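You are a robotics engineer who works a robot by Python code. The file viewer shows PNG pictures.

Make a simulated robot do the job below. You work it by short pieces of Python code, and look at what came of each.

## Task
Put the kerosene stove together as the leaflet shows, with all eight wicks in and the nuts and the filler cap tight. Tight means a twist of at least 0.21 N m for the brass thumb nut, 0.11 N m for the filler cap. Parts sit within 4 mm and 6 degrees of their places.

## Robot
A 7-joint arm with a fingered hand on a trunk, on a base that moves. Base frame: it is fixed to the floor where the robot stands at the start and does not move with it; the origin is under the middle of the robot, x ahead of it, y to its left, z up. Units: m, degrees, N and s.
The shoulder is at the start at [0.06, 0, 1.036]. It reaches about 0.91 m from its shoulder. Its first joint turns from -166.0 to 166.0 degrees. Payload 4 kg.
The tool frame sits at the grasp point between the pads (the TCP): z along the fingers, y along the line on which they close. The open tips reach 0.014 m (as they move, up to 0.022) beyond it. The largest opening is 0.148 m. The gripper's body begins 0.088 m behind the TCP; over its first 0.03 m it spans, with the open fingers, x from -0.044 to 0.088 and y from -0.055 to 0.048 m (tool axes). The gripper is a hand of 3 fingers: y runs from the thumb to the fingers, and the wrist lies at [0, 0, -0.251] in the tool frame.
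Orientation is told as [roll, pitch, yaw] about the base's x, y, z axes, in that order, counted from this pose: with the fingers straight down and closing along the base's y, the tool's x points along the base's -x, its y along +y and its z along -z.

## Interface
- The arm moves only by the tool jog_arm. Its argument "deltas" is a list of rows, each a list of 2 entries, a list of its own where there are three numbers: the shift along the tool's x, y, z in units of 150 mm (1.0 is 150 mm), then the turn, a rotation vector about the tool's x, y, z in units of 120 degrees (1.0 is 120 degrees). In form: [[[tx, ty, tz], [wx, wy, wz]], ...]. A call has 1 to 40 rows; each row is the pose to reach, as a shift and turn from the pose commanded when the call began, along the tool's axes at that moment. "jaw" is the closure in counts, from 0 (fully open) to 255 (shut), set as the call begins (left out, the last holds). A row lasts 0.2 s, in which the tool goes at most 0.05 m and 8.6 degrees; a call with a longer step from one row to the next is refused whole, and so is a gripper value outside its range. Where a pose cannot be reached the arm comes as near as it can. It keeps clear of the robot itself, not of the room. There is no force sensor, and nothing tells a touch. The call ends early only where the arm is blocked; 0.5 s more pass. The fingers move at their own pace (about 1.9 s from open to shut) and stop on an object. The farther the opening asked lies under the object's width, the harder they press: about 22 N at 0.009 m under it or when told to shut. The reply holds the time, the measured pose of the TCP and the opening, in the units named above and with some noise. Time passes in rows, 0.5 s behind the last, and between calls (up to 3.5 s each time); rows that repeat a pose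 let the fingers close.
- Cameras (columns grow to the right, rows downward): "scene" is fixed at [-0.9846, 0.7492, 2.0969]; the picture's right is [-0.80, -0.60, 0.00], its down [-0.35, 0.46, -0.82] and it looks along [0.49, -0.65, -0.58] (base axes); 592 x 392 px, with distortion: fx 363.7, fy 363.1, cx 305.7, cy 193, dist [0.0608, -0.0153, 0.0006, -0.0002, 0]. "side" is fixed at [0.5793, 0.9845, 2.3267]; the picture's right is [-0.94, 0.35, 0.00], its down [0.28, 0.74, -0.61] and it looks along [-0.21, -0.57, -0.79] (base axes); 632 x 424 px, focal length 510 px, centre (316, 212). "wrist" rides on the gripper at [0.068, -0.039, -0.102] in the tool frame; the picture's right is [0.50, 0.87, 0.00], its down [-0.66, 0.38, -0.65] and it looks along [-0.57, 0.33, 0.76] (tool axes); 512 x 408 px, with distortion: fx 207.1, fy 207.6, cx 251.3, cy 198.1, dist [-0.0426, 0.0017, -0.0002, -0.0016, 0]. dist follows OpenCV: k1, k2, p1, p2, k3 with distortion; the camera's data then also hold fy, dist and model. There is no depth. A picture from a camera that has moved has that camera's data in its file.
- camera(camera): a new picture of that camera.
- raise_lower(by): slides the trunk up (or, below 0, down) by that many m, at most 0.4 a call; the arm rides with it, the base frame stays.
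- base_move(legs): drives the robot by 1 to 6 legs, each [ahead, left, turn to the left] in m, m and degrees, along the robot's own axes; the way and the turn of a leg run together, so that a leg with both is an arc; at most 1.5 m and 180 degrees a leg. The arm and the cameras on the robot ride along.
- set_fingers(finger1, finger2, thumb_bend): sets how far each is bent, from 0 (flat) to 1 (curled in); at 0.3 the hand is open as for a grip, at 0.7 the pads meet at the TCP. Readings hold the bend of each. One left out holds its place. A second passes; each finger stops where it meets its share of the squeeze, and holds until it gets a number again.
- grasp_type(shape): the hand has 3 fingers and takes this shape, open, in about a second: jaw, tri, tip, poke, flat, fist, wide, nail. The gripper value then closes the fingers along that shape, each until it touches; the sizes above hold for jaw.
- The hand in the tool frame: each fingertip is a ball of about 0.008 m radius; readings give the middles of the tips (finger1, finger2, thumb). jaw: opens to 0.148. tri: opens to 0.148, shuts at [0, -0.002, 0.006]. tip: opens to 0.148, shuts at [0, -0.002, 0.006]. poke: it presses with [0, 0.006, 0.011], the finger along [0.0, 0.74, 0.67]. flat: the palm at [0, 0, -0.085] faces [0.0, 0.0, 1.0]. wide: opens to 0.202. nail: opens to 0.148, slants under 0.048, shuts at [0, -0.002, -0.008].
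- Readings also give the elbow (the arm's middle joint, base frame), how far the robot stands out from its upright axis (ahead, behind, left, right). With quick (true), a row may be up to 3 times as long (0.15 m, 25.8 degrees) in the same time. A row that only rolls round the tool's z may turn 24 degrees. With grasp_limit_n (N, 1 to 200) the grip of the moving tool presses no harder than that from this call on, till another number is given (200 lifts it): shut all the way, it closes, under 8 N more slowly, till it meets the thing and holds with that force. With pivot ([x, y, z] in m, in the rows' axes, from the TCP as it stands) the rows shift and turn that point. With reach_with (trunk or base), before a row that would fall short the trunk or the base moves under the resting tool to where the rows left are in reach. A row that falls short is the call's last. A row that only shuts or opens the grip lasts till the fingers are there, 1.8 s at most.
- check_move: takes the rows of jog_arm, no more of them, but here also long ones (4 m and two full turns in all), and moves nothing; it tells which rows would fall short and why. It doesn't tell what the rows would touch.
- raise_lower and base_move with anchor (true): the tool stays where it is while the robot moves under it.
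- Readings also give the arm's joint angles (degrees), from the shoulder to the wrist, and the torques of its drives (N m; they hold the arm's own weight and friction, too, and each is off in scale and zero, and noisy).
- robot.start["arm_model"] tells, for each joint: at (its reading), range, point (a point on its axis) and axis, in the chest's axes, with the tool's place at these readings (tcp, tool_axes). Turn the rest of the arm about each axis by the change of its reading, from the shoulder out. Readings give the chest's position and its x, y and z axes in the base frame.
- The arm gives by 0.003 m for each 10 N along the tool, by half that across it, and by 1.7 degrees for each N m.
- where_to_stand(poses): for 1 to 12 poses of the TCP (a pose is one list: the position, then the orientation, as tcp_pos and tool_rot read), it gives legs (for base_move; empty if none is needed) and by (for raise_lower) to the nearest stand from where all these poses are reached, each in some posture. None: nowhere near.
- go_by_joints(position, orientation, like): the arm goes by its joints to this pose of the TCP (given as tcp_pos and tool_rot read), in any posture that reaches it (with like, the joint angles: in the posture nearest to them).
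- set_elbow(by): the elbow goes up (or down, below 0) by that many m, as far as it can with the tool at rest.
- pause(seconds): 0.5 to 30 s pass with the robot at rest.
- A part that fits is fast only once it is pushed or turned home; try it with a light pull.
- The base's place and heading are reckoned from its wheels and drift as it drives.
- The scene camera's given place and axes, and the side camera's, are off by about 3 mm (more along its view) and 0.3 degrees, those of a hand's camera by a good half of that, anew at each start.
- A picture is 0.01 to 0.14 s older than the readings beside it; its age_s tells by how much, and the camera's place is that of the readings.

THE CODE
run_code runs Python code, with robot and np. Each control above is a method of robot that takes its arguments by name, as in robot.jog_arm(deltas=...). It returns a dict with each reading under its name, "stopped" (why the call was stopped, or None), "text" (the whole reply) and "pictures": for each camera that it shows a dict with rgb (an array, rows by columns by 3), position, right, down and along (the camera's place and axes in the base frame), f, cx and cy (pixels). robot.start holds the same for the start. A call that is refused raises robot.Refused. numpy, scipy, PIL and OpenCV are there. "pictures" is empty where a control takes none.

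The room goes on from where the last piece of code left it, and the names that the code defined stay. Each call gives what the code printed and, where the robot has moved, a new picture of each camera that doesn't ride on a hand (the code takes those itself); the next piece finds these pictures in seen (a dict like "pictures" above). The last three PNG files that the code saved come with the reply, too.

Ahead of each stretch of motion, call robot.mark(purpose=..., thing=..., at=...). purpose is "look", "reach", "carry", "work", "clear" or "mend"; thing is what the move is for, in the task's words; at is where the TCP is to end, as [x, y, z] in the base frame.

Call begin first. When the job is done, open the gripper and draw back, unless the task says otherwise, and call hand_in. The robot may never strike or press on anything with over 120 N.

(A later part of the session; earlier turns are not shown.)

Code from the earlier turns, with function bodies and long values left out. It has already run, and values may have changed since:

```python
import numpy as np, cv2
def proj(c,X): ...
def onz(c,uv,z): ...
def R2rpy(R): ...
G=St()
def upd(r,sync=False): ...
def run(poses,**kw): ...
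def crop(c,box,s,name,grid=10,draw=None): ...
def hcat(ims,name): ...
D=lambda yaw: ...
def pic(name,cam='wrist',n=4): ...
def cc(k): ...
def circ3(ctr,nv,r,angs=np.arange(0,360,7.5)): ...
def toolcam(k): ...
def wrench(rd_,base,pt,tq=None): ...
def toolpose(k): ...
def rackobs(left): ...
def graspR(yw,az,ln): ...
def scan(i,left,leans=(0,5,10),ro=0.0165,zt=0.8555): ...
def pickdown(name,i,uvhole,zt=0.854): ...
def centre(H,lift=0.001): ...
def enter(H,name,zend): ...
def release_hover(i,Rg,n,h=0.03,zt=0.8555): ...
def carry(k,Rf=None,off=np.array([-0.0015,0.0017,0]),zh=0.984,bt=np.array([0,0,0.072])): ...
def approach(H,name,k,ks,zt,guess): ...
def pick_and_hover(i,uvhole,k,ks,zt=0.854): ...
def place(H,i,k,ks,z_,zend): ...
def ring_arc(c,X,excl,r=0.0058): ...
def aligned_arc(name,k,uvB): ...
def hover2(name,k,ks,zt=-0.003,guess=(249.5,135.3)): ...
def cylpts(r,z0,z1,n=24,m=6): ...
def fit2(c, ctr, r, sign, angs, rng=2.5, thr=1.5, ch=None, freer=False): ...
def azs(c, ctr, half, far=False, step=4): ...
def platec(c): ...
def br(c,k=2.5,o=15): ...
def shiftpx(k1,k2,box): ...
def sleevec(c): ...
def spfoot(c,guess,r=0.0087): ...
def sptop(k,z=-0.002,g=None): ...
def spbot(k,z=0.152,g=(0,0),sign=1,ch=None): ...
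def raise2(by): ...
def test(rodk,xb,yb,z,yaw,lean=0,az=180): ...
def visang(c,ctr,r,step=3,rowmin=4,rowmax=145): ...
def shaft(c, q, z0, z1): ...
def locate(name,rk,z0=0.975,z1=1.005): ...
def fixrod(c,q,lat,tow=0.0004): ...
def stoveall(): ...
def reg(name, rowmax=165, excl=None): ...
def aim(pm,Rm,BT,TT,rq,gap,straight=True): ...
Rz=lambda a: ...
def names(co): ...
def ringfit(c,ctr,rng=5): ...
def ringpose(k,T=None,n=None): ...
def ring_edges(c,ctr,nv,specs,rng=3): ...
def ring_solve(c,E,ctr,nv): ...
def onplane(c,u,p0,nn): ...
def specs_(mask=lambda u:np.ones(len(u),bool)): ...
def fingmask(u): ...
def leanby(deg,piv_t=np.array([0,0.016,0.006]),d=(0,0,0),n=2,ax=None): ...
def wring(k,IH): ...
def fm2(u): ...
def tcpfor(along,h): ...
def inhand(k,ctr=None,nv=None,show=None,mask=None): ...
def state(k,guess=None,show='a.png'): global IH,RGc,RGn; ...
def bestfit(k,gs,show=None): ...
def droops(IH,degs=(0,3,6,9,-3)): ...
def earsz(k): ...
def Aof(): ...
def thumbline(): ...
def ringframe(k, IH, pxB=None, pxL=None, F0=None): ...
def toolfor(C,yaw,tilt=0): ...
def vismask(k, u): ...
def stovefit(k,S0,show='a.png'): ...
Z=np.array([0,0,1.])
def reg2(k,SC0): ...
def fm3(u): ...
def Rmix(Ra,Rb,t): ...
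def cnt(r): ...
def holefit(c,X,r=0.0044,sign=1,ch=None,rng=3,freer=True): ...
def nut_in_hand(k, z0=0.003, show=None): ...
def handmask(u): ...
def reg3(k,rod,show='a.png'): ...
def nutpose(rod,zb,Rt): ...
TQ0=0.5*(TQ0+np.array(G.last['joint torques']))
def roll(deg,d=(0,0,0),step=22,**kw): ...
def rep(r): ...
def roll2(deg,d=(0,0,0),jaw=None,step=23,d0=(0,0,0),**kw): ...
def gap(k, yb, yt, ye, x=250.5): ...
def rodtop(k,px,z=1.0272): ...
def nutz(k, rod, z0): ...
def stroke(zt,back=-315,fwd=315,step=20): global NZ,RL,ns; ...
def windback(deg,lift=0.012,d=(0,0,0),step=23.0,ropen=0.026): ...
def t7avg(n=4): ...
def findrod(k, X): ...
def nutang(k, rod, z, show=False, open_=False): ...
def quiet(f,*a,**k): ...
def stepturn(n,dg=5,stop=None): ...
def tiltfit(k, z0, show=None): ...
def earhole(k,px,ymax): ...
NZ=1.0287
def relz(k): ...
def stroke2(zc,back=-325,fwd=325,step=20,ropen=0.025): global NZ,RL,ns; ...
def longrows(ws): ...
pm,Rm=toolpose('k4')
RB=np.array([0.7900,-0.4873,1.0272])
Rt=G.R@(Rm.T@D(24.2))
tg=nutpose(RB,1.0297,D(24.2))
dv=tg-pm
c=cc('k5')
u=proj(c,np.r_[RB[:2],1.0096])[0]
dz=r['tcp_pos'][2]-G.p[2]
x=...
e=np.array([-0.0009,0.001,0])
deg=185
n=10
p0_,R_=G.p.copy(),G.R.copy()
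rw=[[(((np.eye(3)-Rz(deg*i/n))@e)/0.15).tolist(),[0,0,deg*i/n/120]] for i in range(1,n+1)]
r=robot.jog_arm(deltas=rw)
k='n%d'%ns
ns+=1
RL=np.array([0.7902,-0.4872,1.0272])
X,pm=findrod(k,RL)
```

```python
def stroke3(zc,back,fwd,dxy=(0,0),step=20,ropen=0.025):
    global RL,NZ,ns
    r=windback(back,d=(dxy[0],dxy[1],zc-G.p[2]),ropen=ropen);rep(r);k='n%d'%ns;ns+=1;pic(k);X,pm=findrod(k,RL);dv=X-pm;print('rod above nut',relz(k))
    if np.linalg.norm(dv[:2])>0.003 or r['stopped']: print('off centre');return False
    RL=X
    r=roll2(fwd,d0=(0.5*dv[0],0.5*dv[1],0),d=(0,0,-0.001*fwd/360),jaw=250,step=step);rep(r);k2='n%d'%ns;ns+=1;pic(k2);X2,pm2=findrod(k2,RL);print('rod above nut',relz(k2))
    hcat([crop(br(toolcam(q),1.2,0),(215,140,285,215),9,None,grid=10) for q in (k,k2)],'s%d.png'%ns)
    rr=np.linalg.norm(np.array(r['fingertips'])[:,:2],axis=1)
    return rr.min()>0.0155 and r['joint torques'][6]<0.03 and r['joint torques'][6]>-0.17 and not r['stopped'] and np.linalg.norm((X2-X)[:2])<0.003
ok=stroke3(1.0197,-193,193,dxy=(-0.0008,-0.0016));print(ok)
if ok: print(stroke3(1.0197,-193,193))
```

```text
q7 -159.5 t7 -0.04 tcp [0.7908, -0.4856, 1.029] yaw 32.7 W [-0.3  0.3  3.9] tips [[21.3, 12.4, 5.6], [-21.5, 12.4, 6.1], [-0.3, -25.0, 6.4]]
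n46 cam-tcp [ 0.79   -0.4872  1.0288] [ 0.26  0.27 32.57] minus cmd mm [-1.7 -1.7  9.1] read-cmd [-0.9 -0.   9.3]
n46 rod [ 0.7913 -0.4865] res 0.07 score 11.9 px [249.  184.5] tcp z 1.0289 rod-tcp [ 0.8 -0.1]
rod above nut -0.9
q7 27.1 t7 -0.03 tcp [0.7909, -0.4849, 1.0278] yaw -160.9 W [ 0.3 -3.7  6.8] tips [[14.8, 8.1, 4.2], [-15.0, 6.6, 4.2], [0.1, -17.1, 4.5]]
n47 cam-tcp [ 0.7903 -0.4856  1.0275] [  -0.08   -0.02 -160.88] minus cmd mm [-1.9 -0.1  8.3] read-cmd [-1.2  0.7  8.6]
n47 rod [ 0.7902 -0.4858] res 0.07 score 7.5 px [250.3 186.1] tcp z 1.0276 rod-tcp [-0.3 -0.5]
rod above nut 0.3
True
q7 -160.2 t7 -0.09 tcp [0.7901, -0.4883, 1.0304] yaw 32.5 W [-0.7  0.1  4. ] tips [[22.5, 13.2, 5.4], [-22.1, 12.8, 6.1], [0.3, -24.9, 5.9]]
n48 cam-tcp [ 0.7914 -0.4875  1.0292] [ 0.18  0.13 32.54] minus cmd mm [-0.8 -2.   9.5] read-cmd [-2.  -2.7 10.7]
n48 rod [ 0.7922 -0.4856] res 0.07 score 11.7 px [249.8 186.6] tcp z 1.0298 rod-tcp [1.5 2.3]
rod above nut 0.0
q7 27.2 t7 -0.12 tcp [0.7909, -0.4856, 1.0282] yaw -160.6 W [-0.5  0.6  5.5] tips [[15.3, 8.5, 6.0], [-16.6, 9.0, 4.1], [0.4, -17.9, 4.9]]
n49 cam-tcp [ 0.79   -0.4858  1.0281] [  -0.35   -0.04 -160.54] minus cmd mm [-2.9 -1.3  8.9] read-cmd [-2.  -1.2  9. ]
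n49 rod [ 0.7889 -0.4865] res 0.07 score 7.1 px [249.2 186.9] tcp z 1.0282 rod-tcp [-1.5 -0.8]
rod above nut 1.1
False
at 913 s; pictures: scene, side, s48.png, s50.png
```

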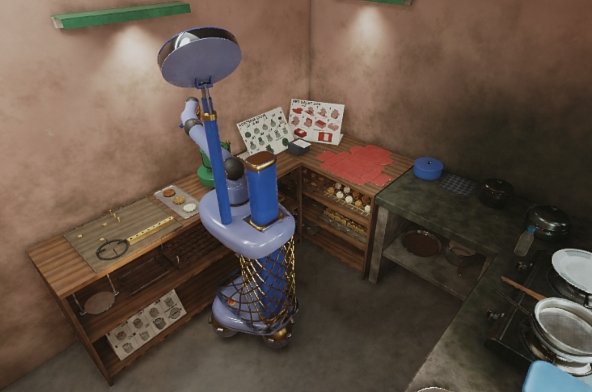

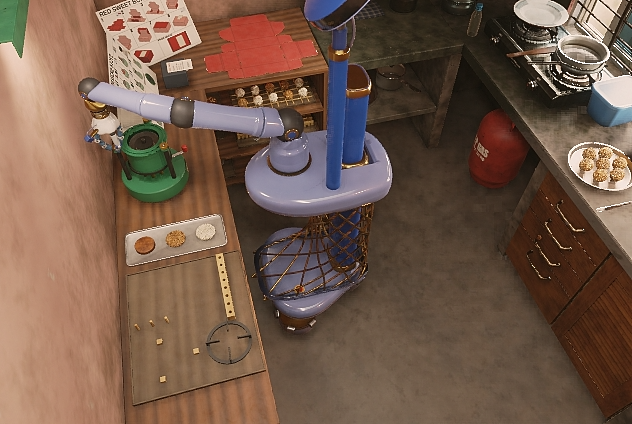

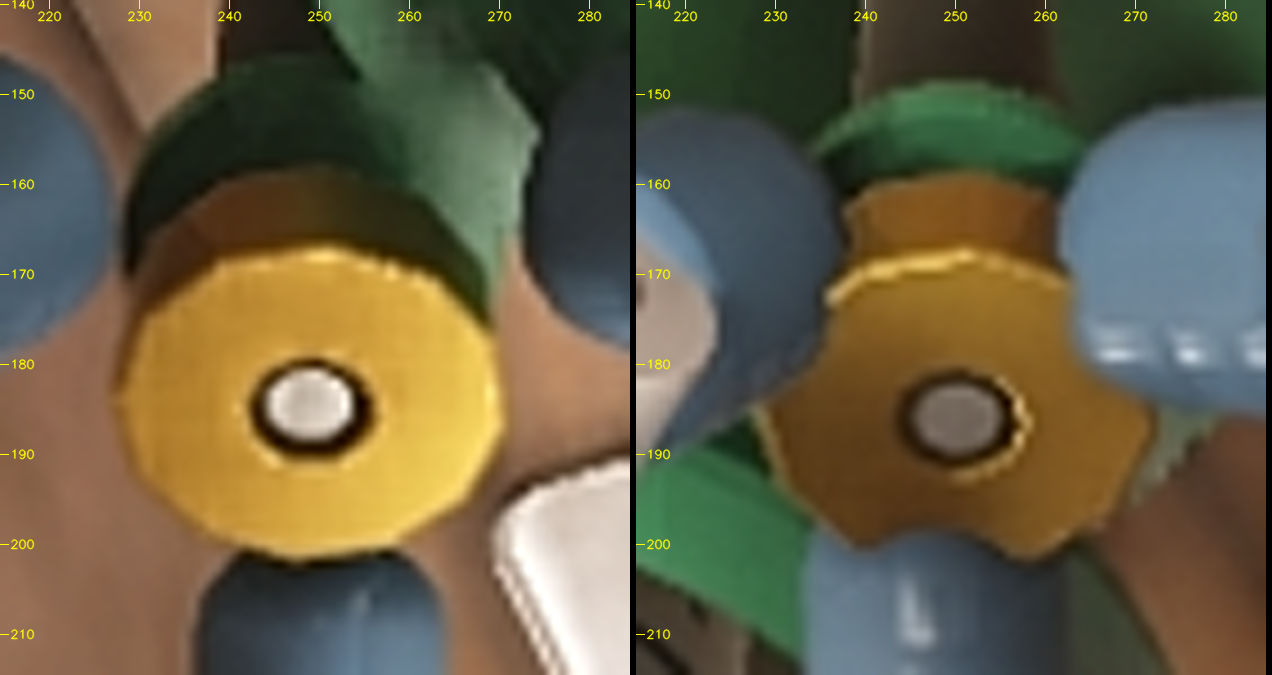

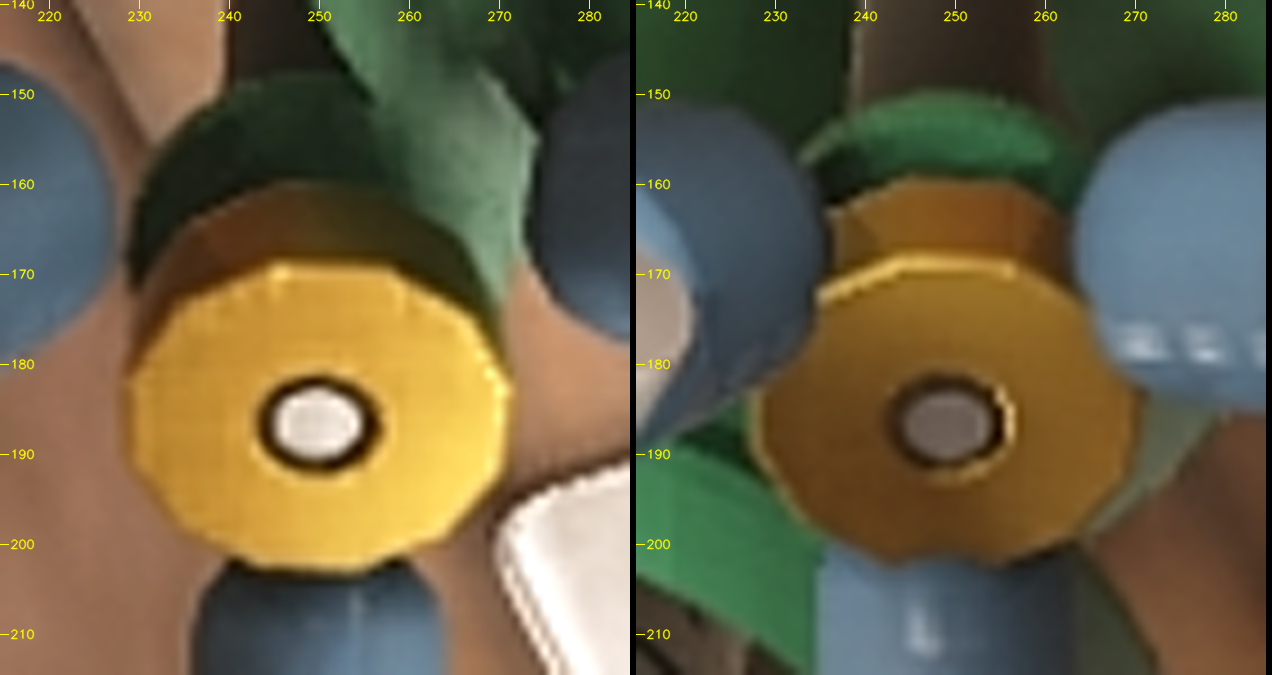

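```python
RL=np.array([0.7905,-0.486,1.0285])
ok=stroke3(1.0196,-193,193,dxy=(-0.0005,-0.0005));print(ok)
if ok: print(stroke3(1.0194,-193,193))
```

```text
q7 -159.8 t7 -0.03 tcp [0.7909, -0.4861, 1.0303] yaw 32.5 W [-0.2  0.2  4.8] tips [[22.6, 12.8, 6.2], [-22.4, 12.1, 6.1], [0.5, -26.1, 6.4]]
n50 cam-tcp [ 0.7902 -0.487   1.0303] [ 0.34  0.29 32.4 ] minus cmd mm [-2.1 -2.1 10.7] read-cmd [-1.5 -1.2 10.7]
n50 rod [ 0.7903 -0.4864] res 0.06 score 11.8 px [250.6 184. ] tcp z 1.0303 rod-tcp [-0.2  0.2]
rod above nut 0.4
q7 27.0 t7 -0.04 tcp [0.7927, -0.4859, 1.0279] yaw -160.7 W [-2.3  0.5  6.8] tips [[16.4, 9.0, 5.2], [-17.1, 8.7, 5.5], [0.0, -17.8, 5.1]]
n51 cam-tcp [ 0.7904 -0.4865  1.0271] [  -0.18   -0.25 -160.8 ] minus cmd mm [-1.9 -1.6  8. ] read-cmd [ 0.4 -1.1  8.8]
n51 rod [ 0.7913 -0.486 ] res 0.14 score 6.0 px [249.6 186.8] tcp z 1.0275 rod-tcp [-0.3  0.2]
rod above nut 0.9
True
q7 -160.5 t7 -0.02 tcp [0.7901, -0.4854, 1.0296] yaw 32.7 W [-0.2  0.3  4.7] tips [[22.0, 12.2, 5.7], [-22.1, 11.8, 6.2], [0.0, -24.6, 6.0]]
n52 cam-tcp [ 0.7901 -0.4855  1.0294] [ 0.12  0.12 32.72] minus cmd mm [-2.2 -0.7 10. ] read-cmd [-2.2 -0.6 10.2]
n52 rod [ 0.7907 -0.4863] res 0.06 score 11.3 px [248.7 184.1] tcp z 1.0295 rod-tcp [ 0.6 -0.8]
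rod above nut 0.8
q7 27.2 t7 -0.08 tcp [0.7913, -0.4867, 1.0279] yaw -161.0 W [-0.9 -1.2  6.1] tips [[15.0, 8.1, 3.6], [-15.3, 7.5, 5.0], [-0.1, -18.0, 5.3]]
n53 cam-tcp [ 0.7913 -0.4858  1.0292] [  -0.26   -0.27 -160.9 ] minus cmd mm [-1.3 -0.5 10.4] read-cmd [-1.3 -1.4  9. ]
n53 rod [ 0.7903 -0.4861] res 0.15 score 5.6 px [248.8 186.3] tcp z 1.0286 rod-tcp [-1.   0.2]
rod above nut 1.9
True
at 927 s; pictures: scene, side, s52.png, s54.png
```

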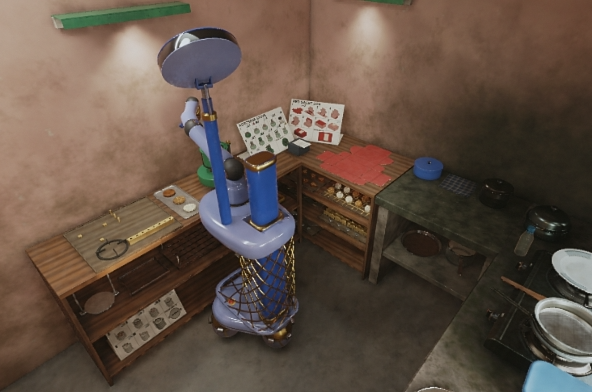

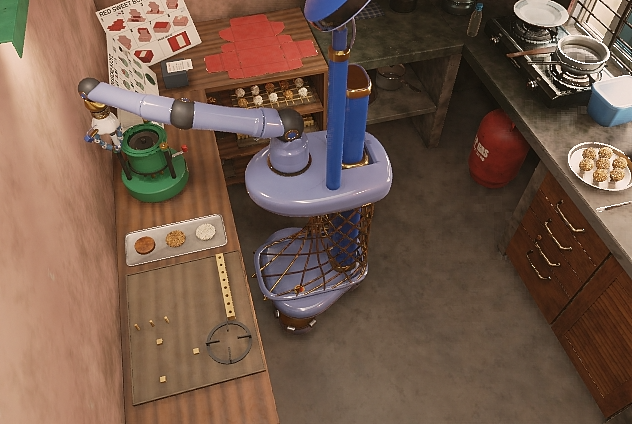

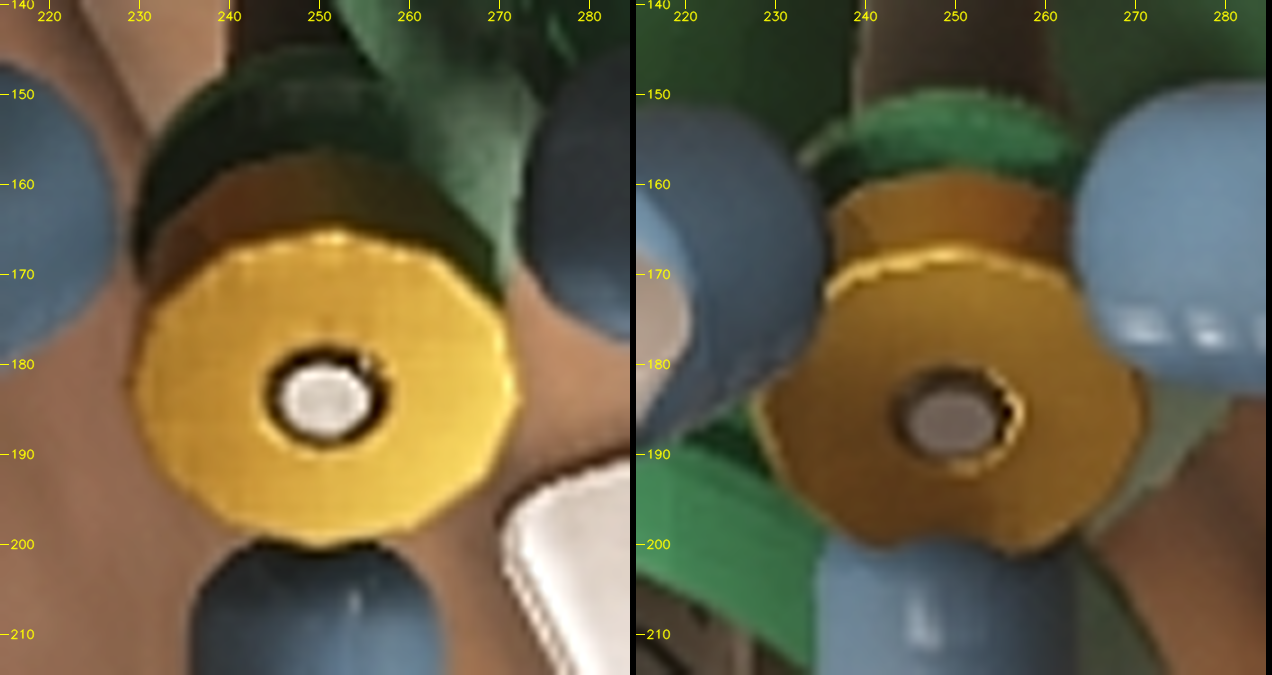

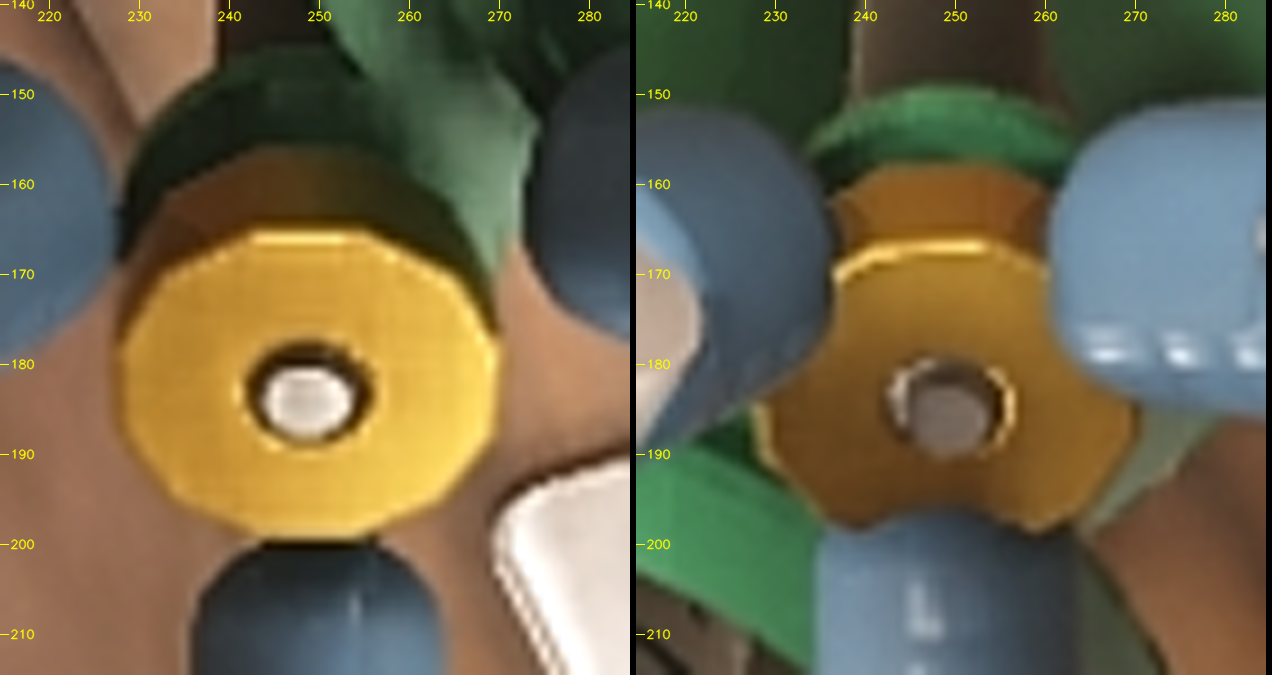

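```python
ok=stroke3(1.0189,-193,193,dxy=(0,0));print(ok)
if ok: print(stroke3(1.0186,-193,193))
```

```text
q7 -160.7 t7 -0.05 tcp [0.7914, -0.4872, 1.0287] yaw 32.6 W [-0.5  0.3  4.3] tips [[21.1, 11.9, 6.5], [-22.0, 13.5, 5.5], [0.5, -24.4, 5.7]]
n54 cam-tcp [ 0.7912 -0.4871  1.029 ] [ 0.19  0.21 32.51] minus cmd mm [-1.4 -1.8 10.1] read-cmd [-1.2 -1.9  9.8]
n54 rod [ 0.7906 -0.4875] res 0.08 score 9.9 px [250.9 184.6] tcp z 1.0288 rod-tcp [-0.7 -0.3]
rod above nut 1.3
q7 26.7 t7 -0.04 tcp [0.7901, -0.4859, 1.0277] yaw -160.7 W [ 0.3 -0.9  6.4] tips [[17.4, 8.6, 6.2], [-15.7, 9.2, 5.0], [-0.2, -18.0, 6.2]]
n55 cam-tcp [ 0.7906 -0.486   1.0274] [  -0.3    -0.07 -160.7 ] minus cmd mm [-1.6 -0.6  9. ] read-cmd [-2.1 -0.5  9.3]
n55 rod [ 0.7908 -0.4859] res 0.14 score 5.8 px [250.7 186.2] tcp z 1.0275 rod-tcp [0.5 0. ]
rod above nut 2.6
True
q7 -160.9 t7 -0.04 tcp [0.7893, -0.4863, 1.0291] yaw 32.6 W [0.2 0.5 3.7] tips [[22.2, 11.7, 6.5], [-22.8, 11.8, 6.2], [-0.5, -24.9, 6.7]]
n56 cam-tcp [ 0.7901 -0.4873  1.0285] [ 0.26  0.27 32.57] minus cmd mm [-2.1 -1.9  9.9] read-cmd [-2.9 -0.9 10.5]
n56 rod [ 0.79  -0.487] res 0.14 score 9.0 px [249.6 185.4] tcp z 1.0288 rod-tcp [ 0.3 -0.2]
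rod above nut 2.1
q7 27.0 t7 -0.06 tcp [0.7921, -0.488, 1.0288] yaw -161.0 W [-0.8 -1.3  6.6] tips [[15.7, 8.9, 5.1], [-15.8, 8.8, 5.0], [-0.1, -18.8, 5.0]]
n57 cam-tcp [ 0.7919 -0.4869  1.027 ] [  -0.19    0.01 -160.94] minus cmd mm [-0.5 -1.3  8.9] read-cmd [-0.3 -2.5 10.7]
n57 rod [ 0.7913 -0.4871] res 0.06 score 4.7 px [249.  186.5] tcp z 1.0279 rod-tcp [-0.7  0.4]
rod above nut 2.6
True
at 941 s; pictures: scene, side, s56.png, s58.png
```

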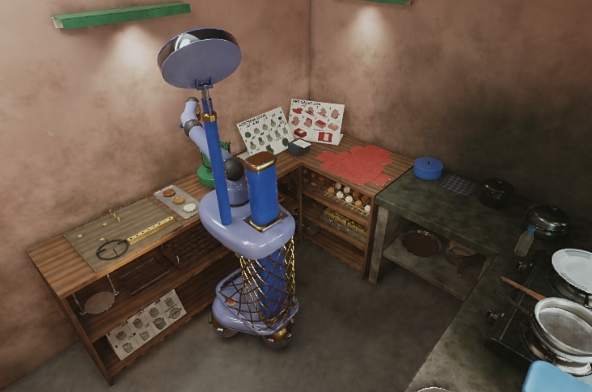

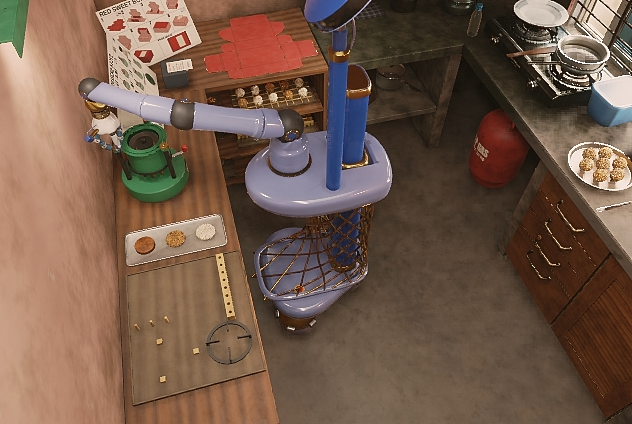

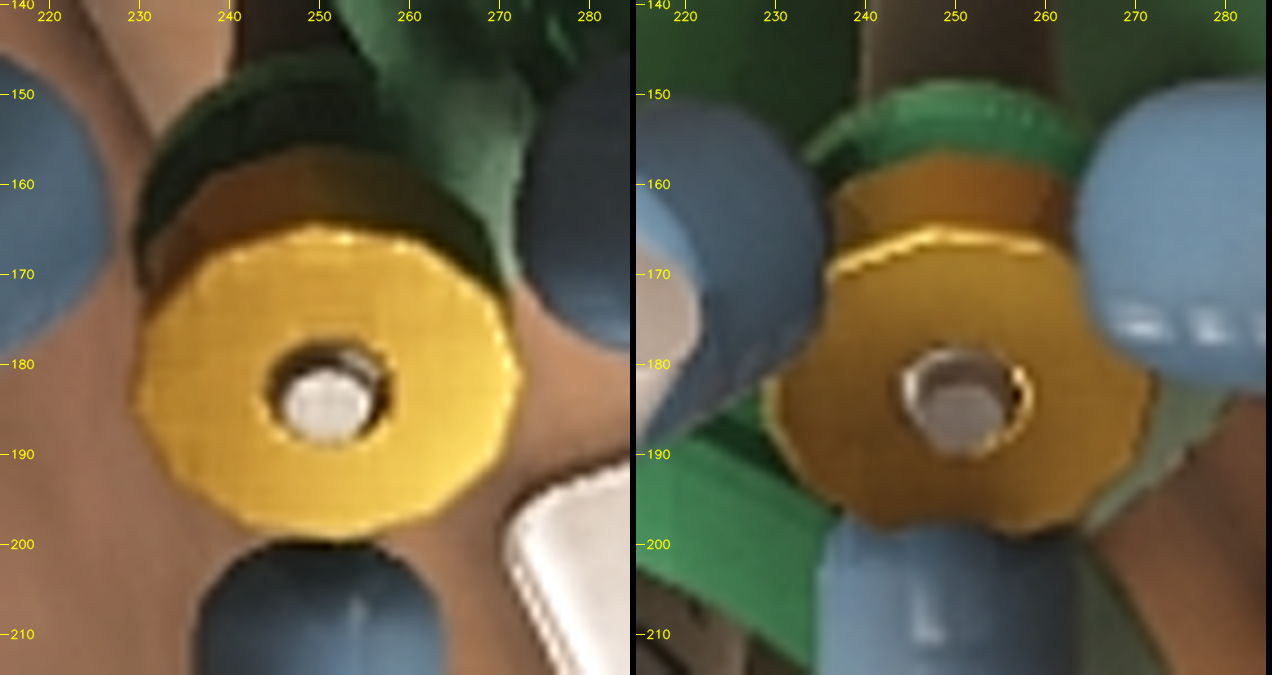

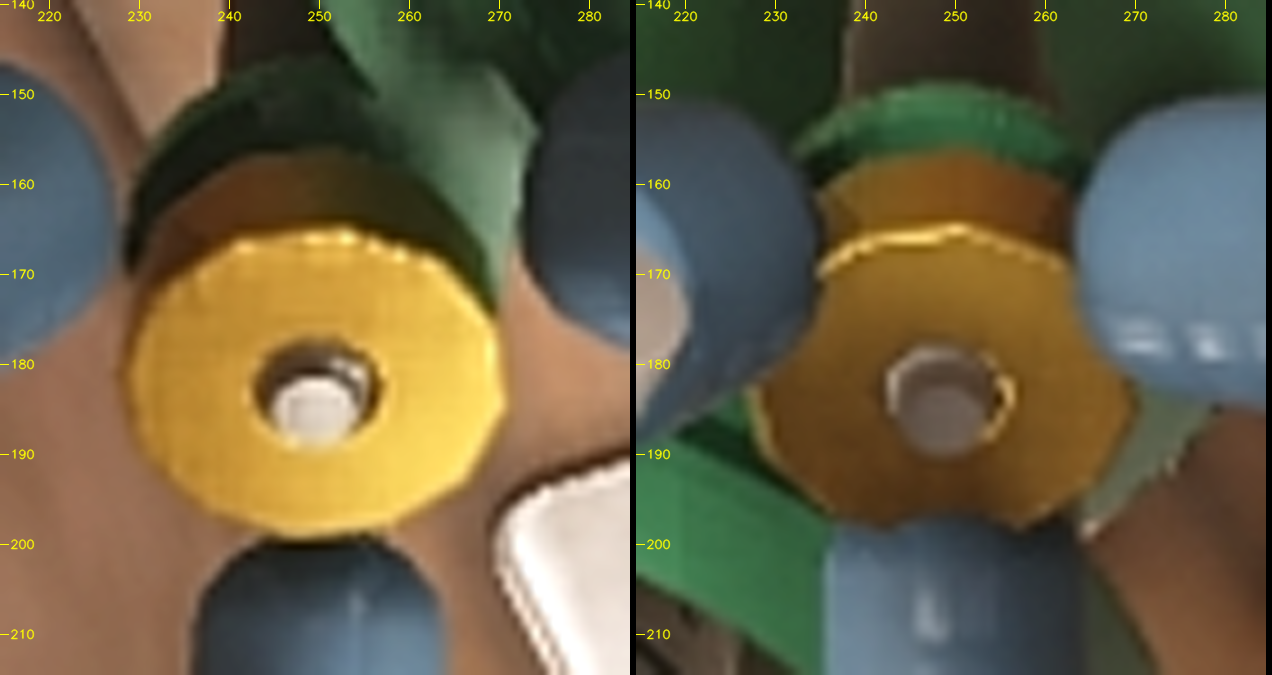

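```python
ok=stroke3(1.0177,-193,130);print(ok)
tot=130
while ok and tot<193:
    dg=min(21,193-tot);r=roll2(dg,step=22);tot+=dg;print(tot,'t7',r['joint torques'][6],'yaw',r['tool_rot'][2],'tips',(np.array(r['fingertips'])*1e3).round(1).tolist())
    ok=r['joint torques'][6]<0.03
k='n%d'%ns;ns+=1;pic(k);X,pm=findrod(k,RL);print(relz(k))
for q in ('n%d'%(ns-3),'n%d'%(ns-2),k): X,pm=quiet(findrod,q,RL);nutang(q,X,X[2]-0.0032,open_=(q=='n%d'%(ns-3)))
crop(br(toolcam(k),1.2,0),(215,140,285,215),9,'a.png',grid=10);
```

```text
q7 -161.1 t7 -0.06 tcp [0.7907, -0.4855, 1.0284] yaw 32.6 W [ 0.1 -0.2  3.1] tips [[21.7, 11.1, 5.3], [-21.3, 12.3, 6.3], [0.0, -25.0, 6.2]]
n58 cam-tcp [ 0.7905 -0.4878  1.0282] [ 0.3   0.26 32.46] minus cmd mm [-1.9 -2.3 10.5] read-cmd [-1.7  0.  10.7]
n58 rod [ 0.7921 -0.4864] res 0.13 score 8.1 px [248.3 187.1] tcp z 1.0283 rod-tcp [1.5 0.3]
rod above nut 2.9
q7 -34.9 t7 0.02 tcp [0.7909, -0.4861, 1.0274] yaw -97.5 W [ 2.7 -0.8  4.9] tips [[16.7, 7.6, 5.6], [-15.5, 8.8, 6.7], [0.4, -17.7, 6.3]]
n59 cam-tcp [ 0.7905 -0.4857  1.0267] [ -0.24   0.16 -97.57] minus cmd mm [-2.6 -0.3  9.4] read-cmd [-2.2 -0.7 10.1]
n59 rod [ 0.7895 -0.4825] res 0.17 score 5.9 px [250.5 182.4] tcp z 1.0271 rod-tcp [-1.2  3.4]
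rod above nut -0.9
False
n60 cam-tcp [ 0.7905 -0.4857  1.0267] [ -0.24   0.16 -97.57] minus cmd mm [-2.6 -0.3  9.4] read-cmd [-2.2 -0.7 10.1]
n60 rod [ 0.7895 -0.4825] res 0.13 score 5.9 px [250.5 182.4] tcp z 1.0271 rod-tcp [-1.2  3.4]
-0.9
n58 corner az 13.0 cost 59.5 worst 142.7 n 166 apothem 0.01308 yaw 32.5
n59 corner az 3.0 cost 77.8 worst 116.2 n 63 apothem 0.01433 yaw -97.5
n60 corner az 24.0 cost 78.0 worst 114.4 n 61 apothem 0.01433 yaw -97.5
at 947 s; pictures: scene, side, s60.png, a.png
```

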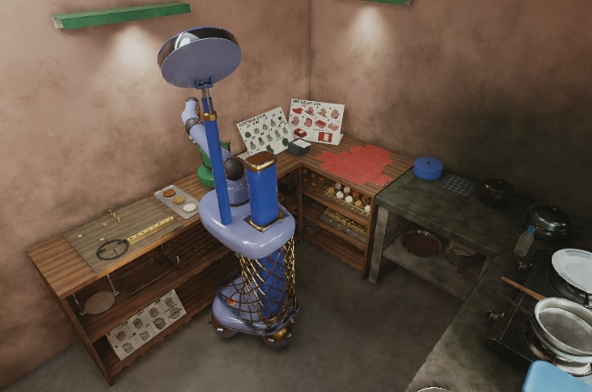

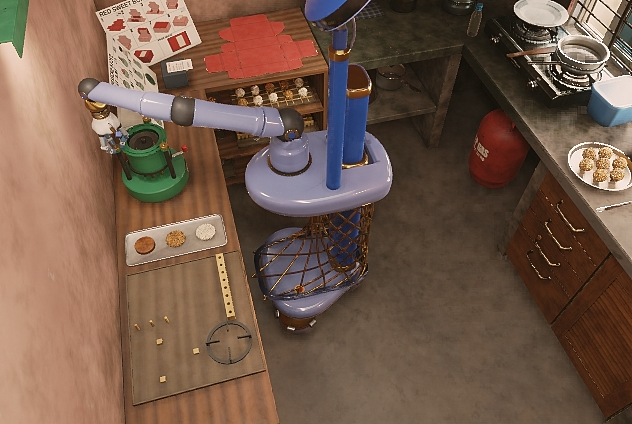

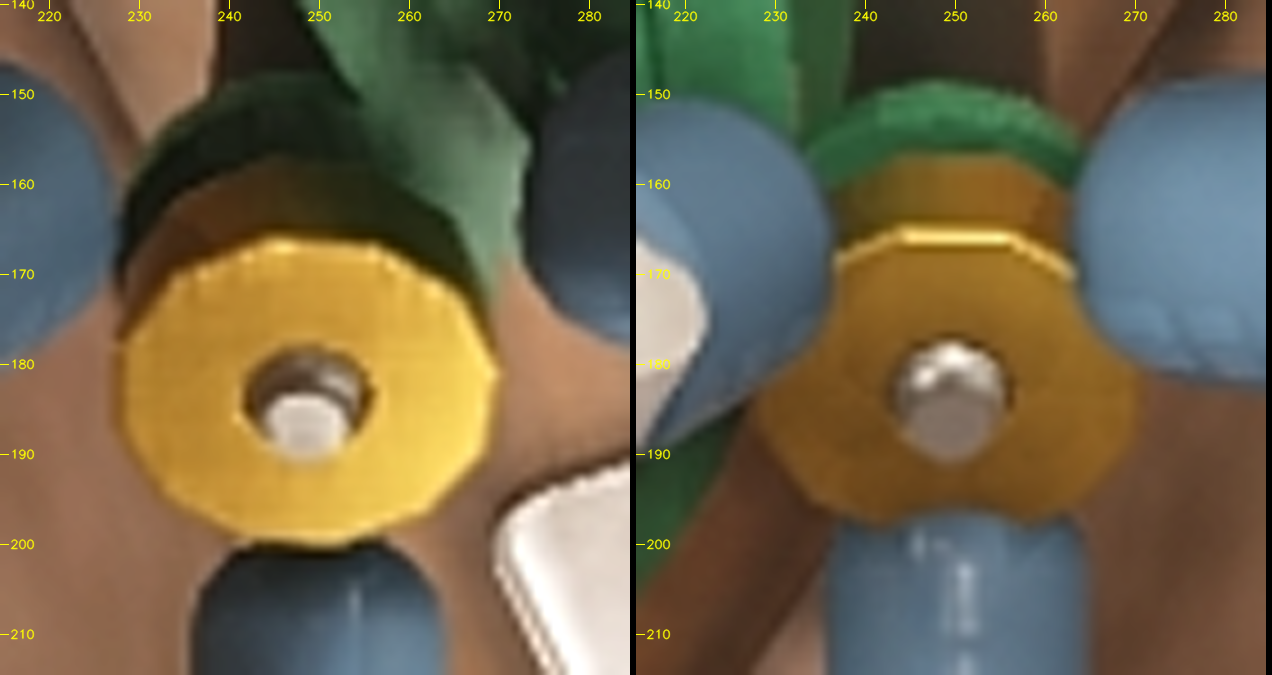

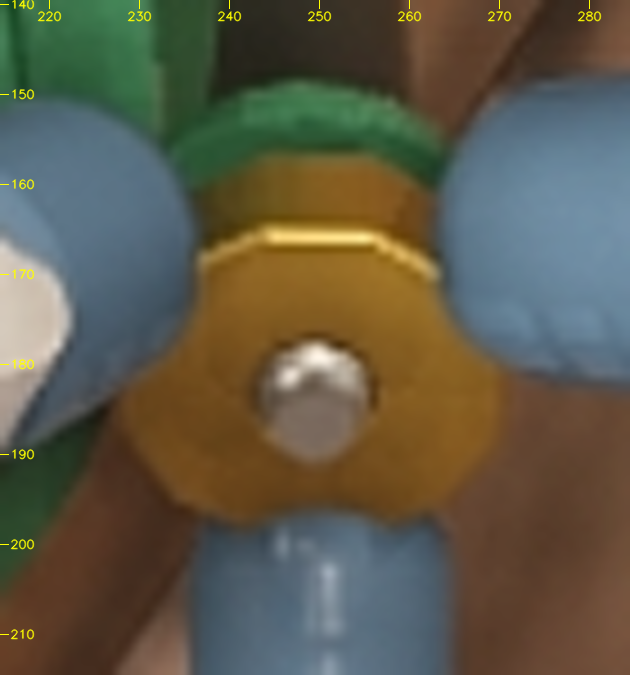

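```python
def nutang2(k,z):
    c=cc(k);pm,Rm=toolpose(k);X=onz(c,HP,z)
    s=fit2(c,X,0.0133,0,np.degrees(np.arctan2(*(c['position']-X)[1::-1]))+np.r_[np.arange(-30,28,3.),np.arange(92,150,3.),np.arange(-150,-94,3.)],rng=2.5,thr=3,ch=[0.5,1,-1.2])
    print('nut-tcp',((s[0]-pm)*1e3).round(1));return nutang(k,s[0],z)
HP=(249.5,183)
nutang2('n59',1.025)
for i in range(3):
    r=roll2(20,step=22);print('t7',r['joint torques'][6],'yaw',r['tool_rot'][2],'tips',(np.array(r['fingertips'])*1e3).round(1).tolist())
    k='n%d'%ns;ns+=1;pic(k);nutang2(k,1.025)
    if r['joint torques'][6]>0.03: break
crop(br(toolcam(k),1.2,0),(215,140,285,215),9,'a.png',grid=10);
```

```text
nut-tcp [-0.6 -0.2 -2.1]
n59 corner az 5.0 cost 31.4 worst 72.0 n 88 apothem 0.01336 yaw -97.5
t7 0.0 yaw -117.5 tips [[16.7, 7.6, 5.6], [-15.2, 9.6, 6.9], [0.4, -17.7, 6.3]]
n61 cam-tcp [ 0.7904 -0.4868  1.0271] [  -0.41    0.06 -117.59] minus cmd mm [-2.7 -1.4  9.8] read-cmd [-2.1 -0.8 10. ]
nut-tcp [-0.6 -0.5 -2.2]
n61 corner az 19.0 cost 22.1 worst 74.6 n 88 apothem 0.0134 yaw -117.5
t7 0.06 yaw -137.7 tips [[16.7, 7.6, 5.6], [-14.6, 10.6, 6.1], [0.4, -17.7, 6.3]]
n62 cam-tcp [ 0.7901 -0.486   1.0275] [  -0.36    0.15 -137.7 ] minus cmd mm [-3.  -0.6 10.1] read-cmd [-2.2 -1.   9.9]
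nut-tcp [-0.8 -0.  -2.3]
n62 corner az 1.0 cost 22.0 worst 72.8 n 88 apothem 0.01338 yaw -137.7
at 948 s; pictures: scene, side, a.png
```

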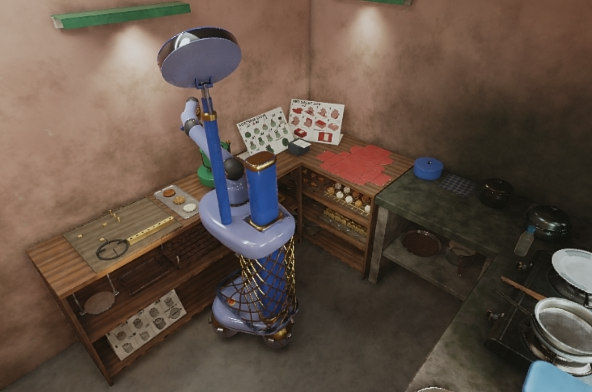

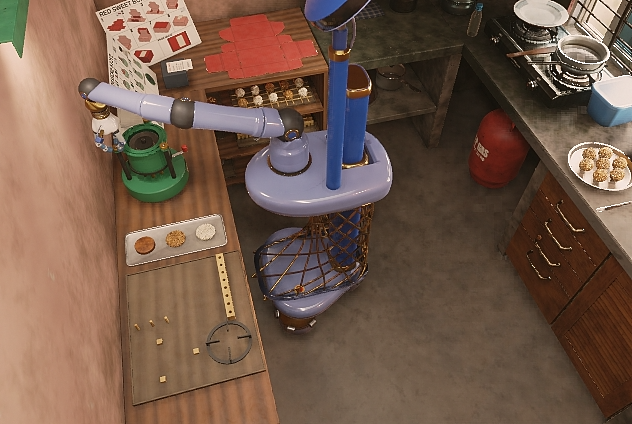

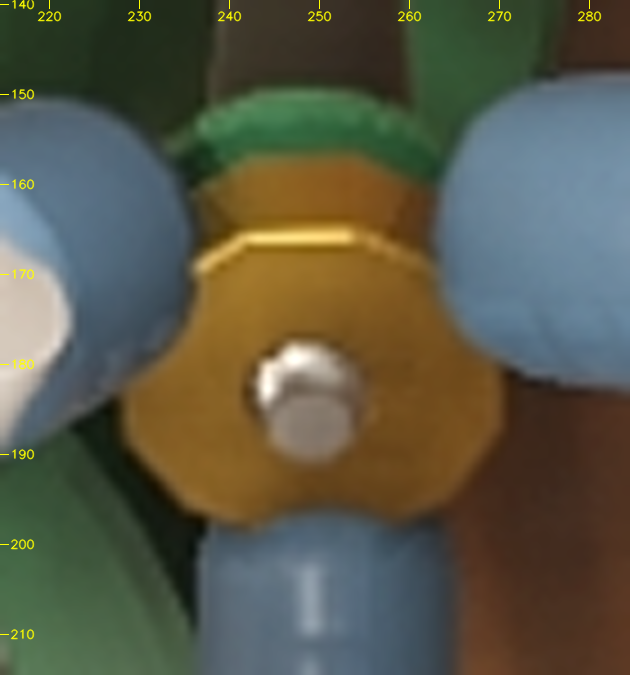

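```python
LOG=[]
def tstep(dg,z=1.025,**kw):
    global ns
    r=roll2(dg,step=8,**kw);k='n%d'%ns;ns+=1;quiet(pic,k);ph=quiet(nutang2,k,z);T=np.array(r['fingertips'])*1e3
    LOG.append((r['tool_rot'][2],r['joint torques'][6],ph));print(k,'yaw',r['tool_rot'][2],'t7',r['joint torques'][6],'phase',ph,'tips',T.round(1).tolist(),'W',wrench(r,TQ0,np.array(r['tcp_pos']))[:3].round(1),'z',r['tcp_pos'][2]);return r['joint torques'][6],k
t,k=tstep(7,jaw=255,grasp_limit_n=200,d=(0,0,-0.0008));ks=[k]
for i in range(2):
    if t>0.23: break
    t,k=tstep(7);ks.append(k)
hcat([crop(br(toolcam(q),1.3,0),(215,140,285,215),8,None,grid=10) for q in ks],'a.png')
```

```text
n63 yaw -144.3 t7 0.07 phase 23.0 tips [[16.5, 9.0, 4.4], [-14.6, 10.6, 6.1], [0.0, -16.9, 5.1]] W [ 0.  -1.3  4.8] z 1.0269
n64 yaw -151.1 t7 0.1 phase 16.0 tips [[16.5, 9.0, 4.4], [-14.4, 10.2, 5.1], [0.0, -16.9, 5.1]] W [ 0.2 -0.7  4.8] z 1.0255
n65 yaw -158.0 t7 0.1 phase 14.0 tips [[12.4, 13.5, 4.2], [-15.0, 9.0, 5.2], [0.6, -18.7, 5.3]] W [0.  0.7 4.8] z 1.0254
at 950 s; pictures: scene, side, a.png
```

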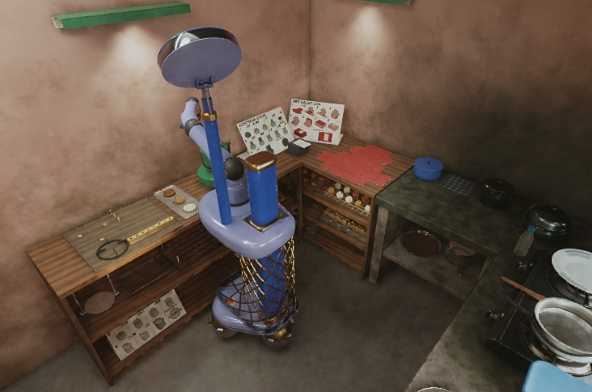

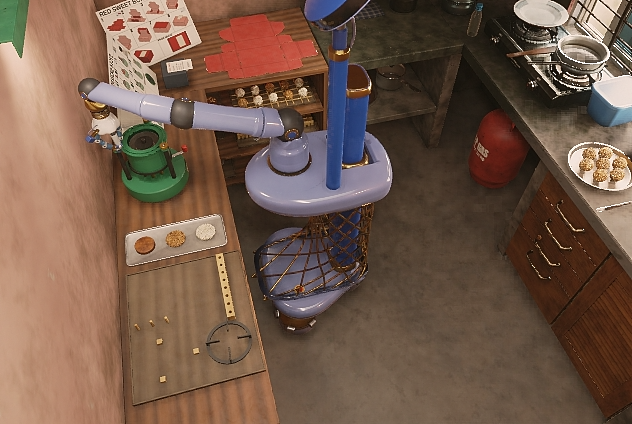

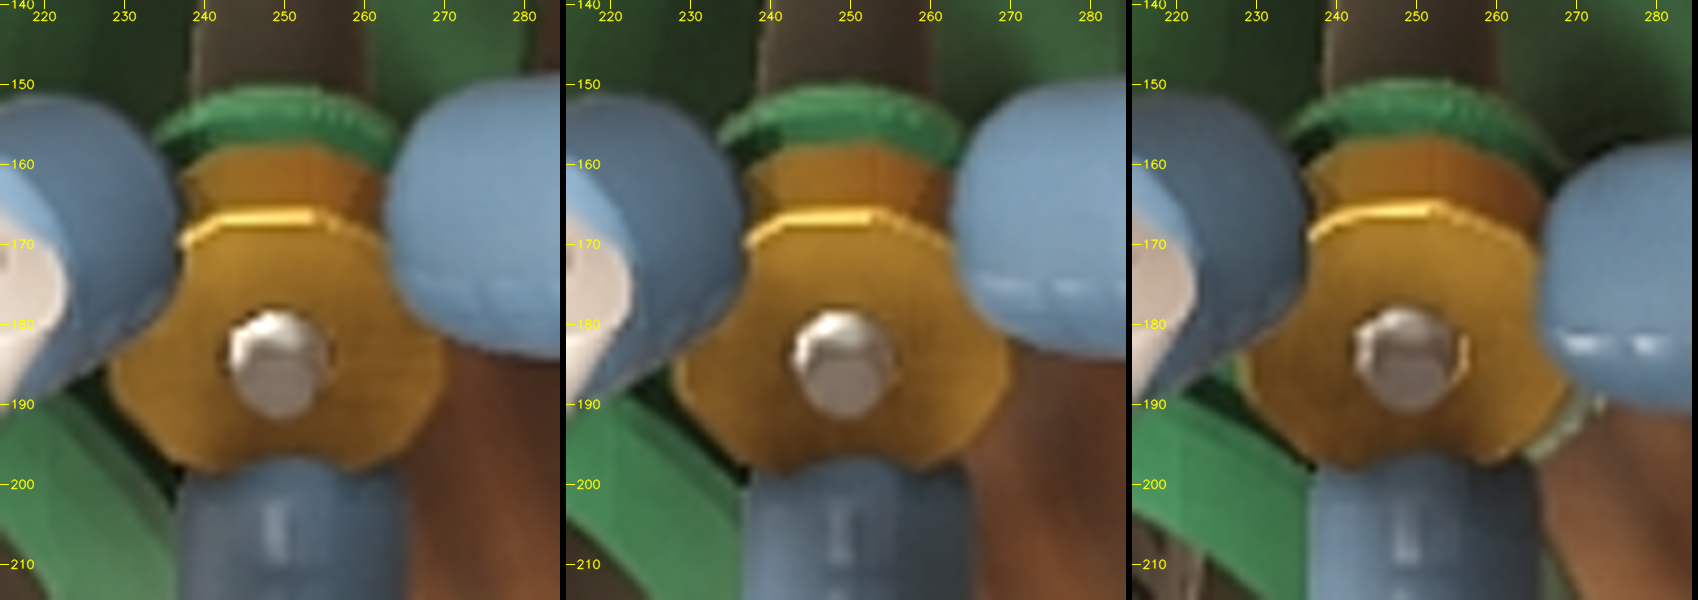

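```python
print(G.p,R2rpy(G.R))
y=R2rpy(G.R)[2]
r=windback(-(-21.5-y),lift=0.011,ropen=0.023,d=(0,0,1.0150-G.p[2]));rep(r)
k='n%d'%ns;ns+=1;pic(k);X,pm=findrod(k,np.r_[RL[:2],1.0285]);print(relz(k));nutang(k,X,X[2]-0.0035,open_=True)
crop(br(toolcam(k),1.3,0),(195,125,305,225),8,'a.png',grid=10);
```

```text
[ 0.7931 -0.4854  1.0165] [  -0.1154   -0.8023 -158.037 ]
q7 -109.0 t7 -0.06 tcp [0.7918, -0.4871, 1.0244] yaw -22.0 W [-1.4 -0.7  4.4] tips [[20.1, 12.5, 5.6], [-20.4, 12.0, 6.2], [-0.3, -22.4, 5.2]]
n66 cam-tcp [ 0.7918 -0.4871  1.0245] [  0.11   0.15 -21.96] minus cmd mm [-1.3 -1.7  9.5] read-cmd [-1.3 -1.7  9.4]
n66 rod [ 0.7912 -0.4862] res 0.11 score 5.5 px [251.9 189.2] tcp z 1.0244 rod-tcp [-0.6  0.9]
3.8
n66 corner az 14.0 cost 91.1 worst 146.6 n 166 apothem 0.01323 yaw -22.0
at 953 s; pictures: scene, side, a.png
```

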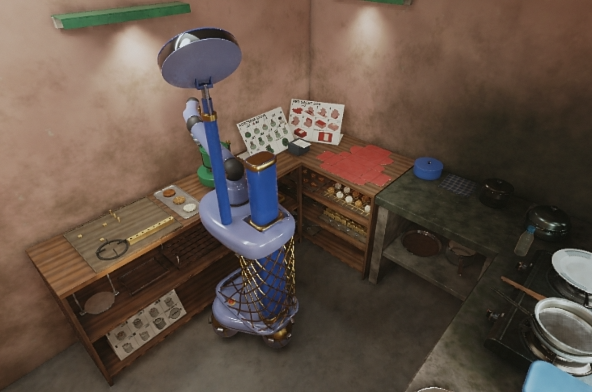

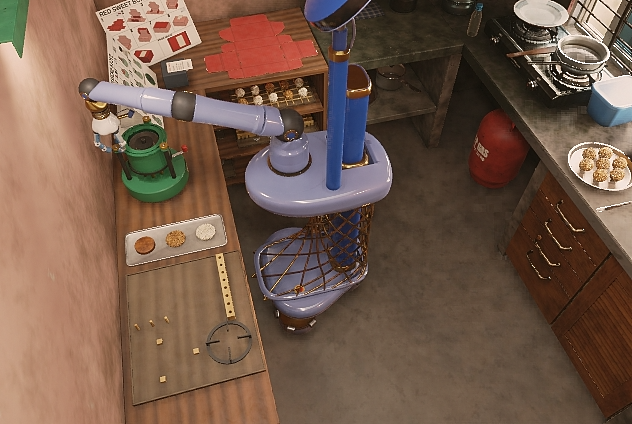

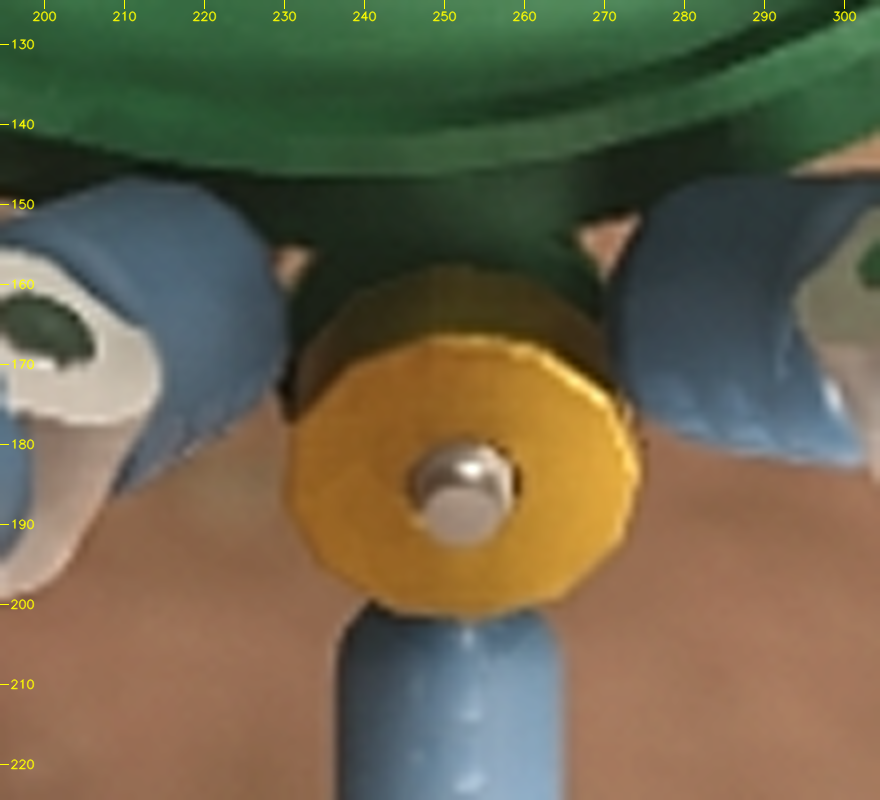

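```python
HP=(251,185.5)
t,k=tstep(7,jaw=255,d=(-0.0002,0.0004,0));ks=[k]
for i in range(4):
    if t>0.22: break
    t,k=tstep(7);ks.append(k)
hcat([crop(br(toolcam(q),1.3,0),(222,148,282,212),6,None,grid=10) for q in ks],'a.png')
```

```text
n67 yaw -29.0 t7 -0.01 phase 13.0 tips [[16.8, 8.3, 6.4], [-14.7, 10.8, 4.4], [0.7, -18.2, 6.4]] W [-1.4  0.2  5.2] z 1.0237
n68 yaw -35.6 t7 0.1 phase 12.0 tips [[17.7, 7.7, 6.0], [-12.8, 10.8, 4.5], [-0.2, -18.2, 5.1]] W [-3.   1.9  5.8] z 1.0233
n69 yaw -42.3 t7 0.14 phase 11.0 tips [[17.7, 7.7, 6.0], [-15.4, 4.5, 3.9], [-0.5, -17.6, 5.1]] W [-0.9  2.4  6.2] z 1.0248
n70 yaw -49.6 t7 0.18 phase 4.0 tips [[17.7, 7.7, 6.0], [-15.6, 4.5, 3.9], [-0.5, -17.6, 5.1]] W [1.  3.7 5.9] z 1.0227
n71 yaw -56.7 t7 0.21 phase 5.0 tips [[18.5, 6.6, 6.3], [-14.3, 7.5, 3.8], [0.7, -16.3, 5.4]] W [0.8 6.3 6.1] z 1.0244
at 957 s; pictures: scene, side, a.png
```

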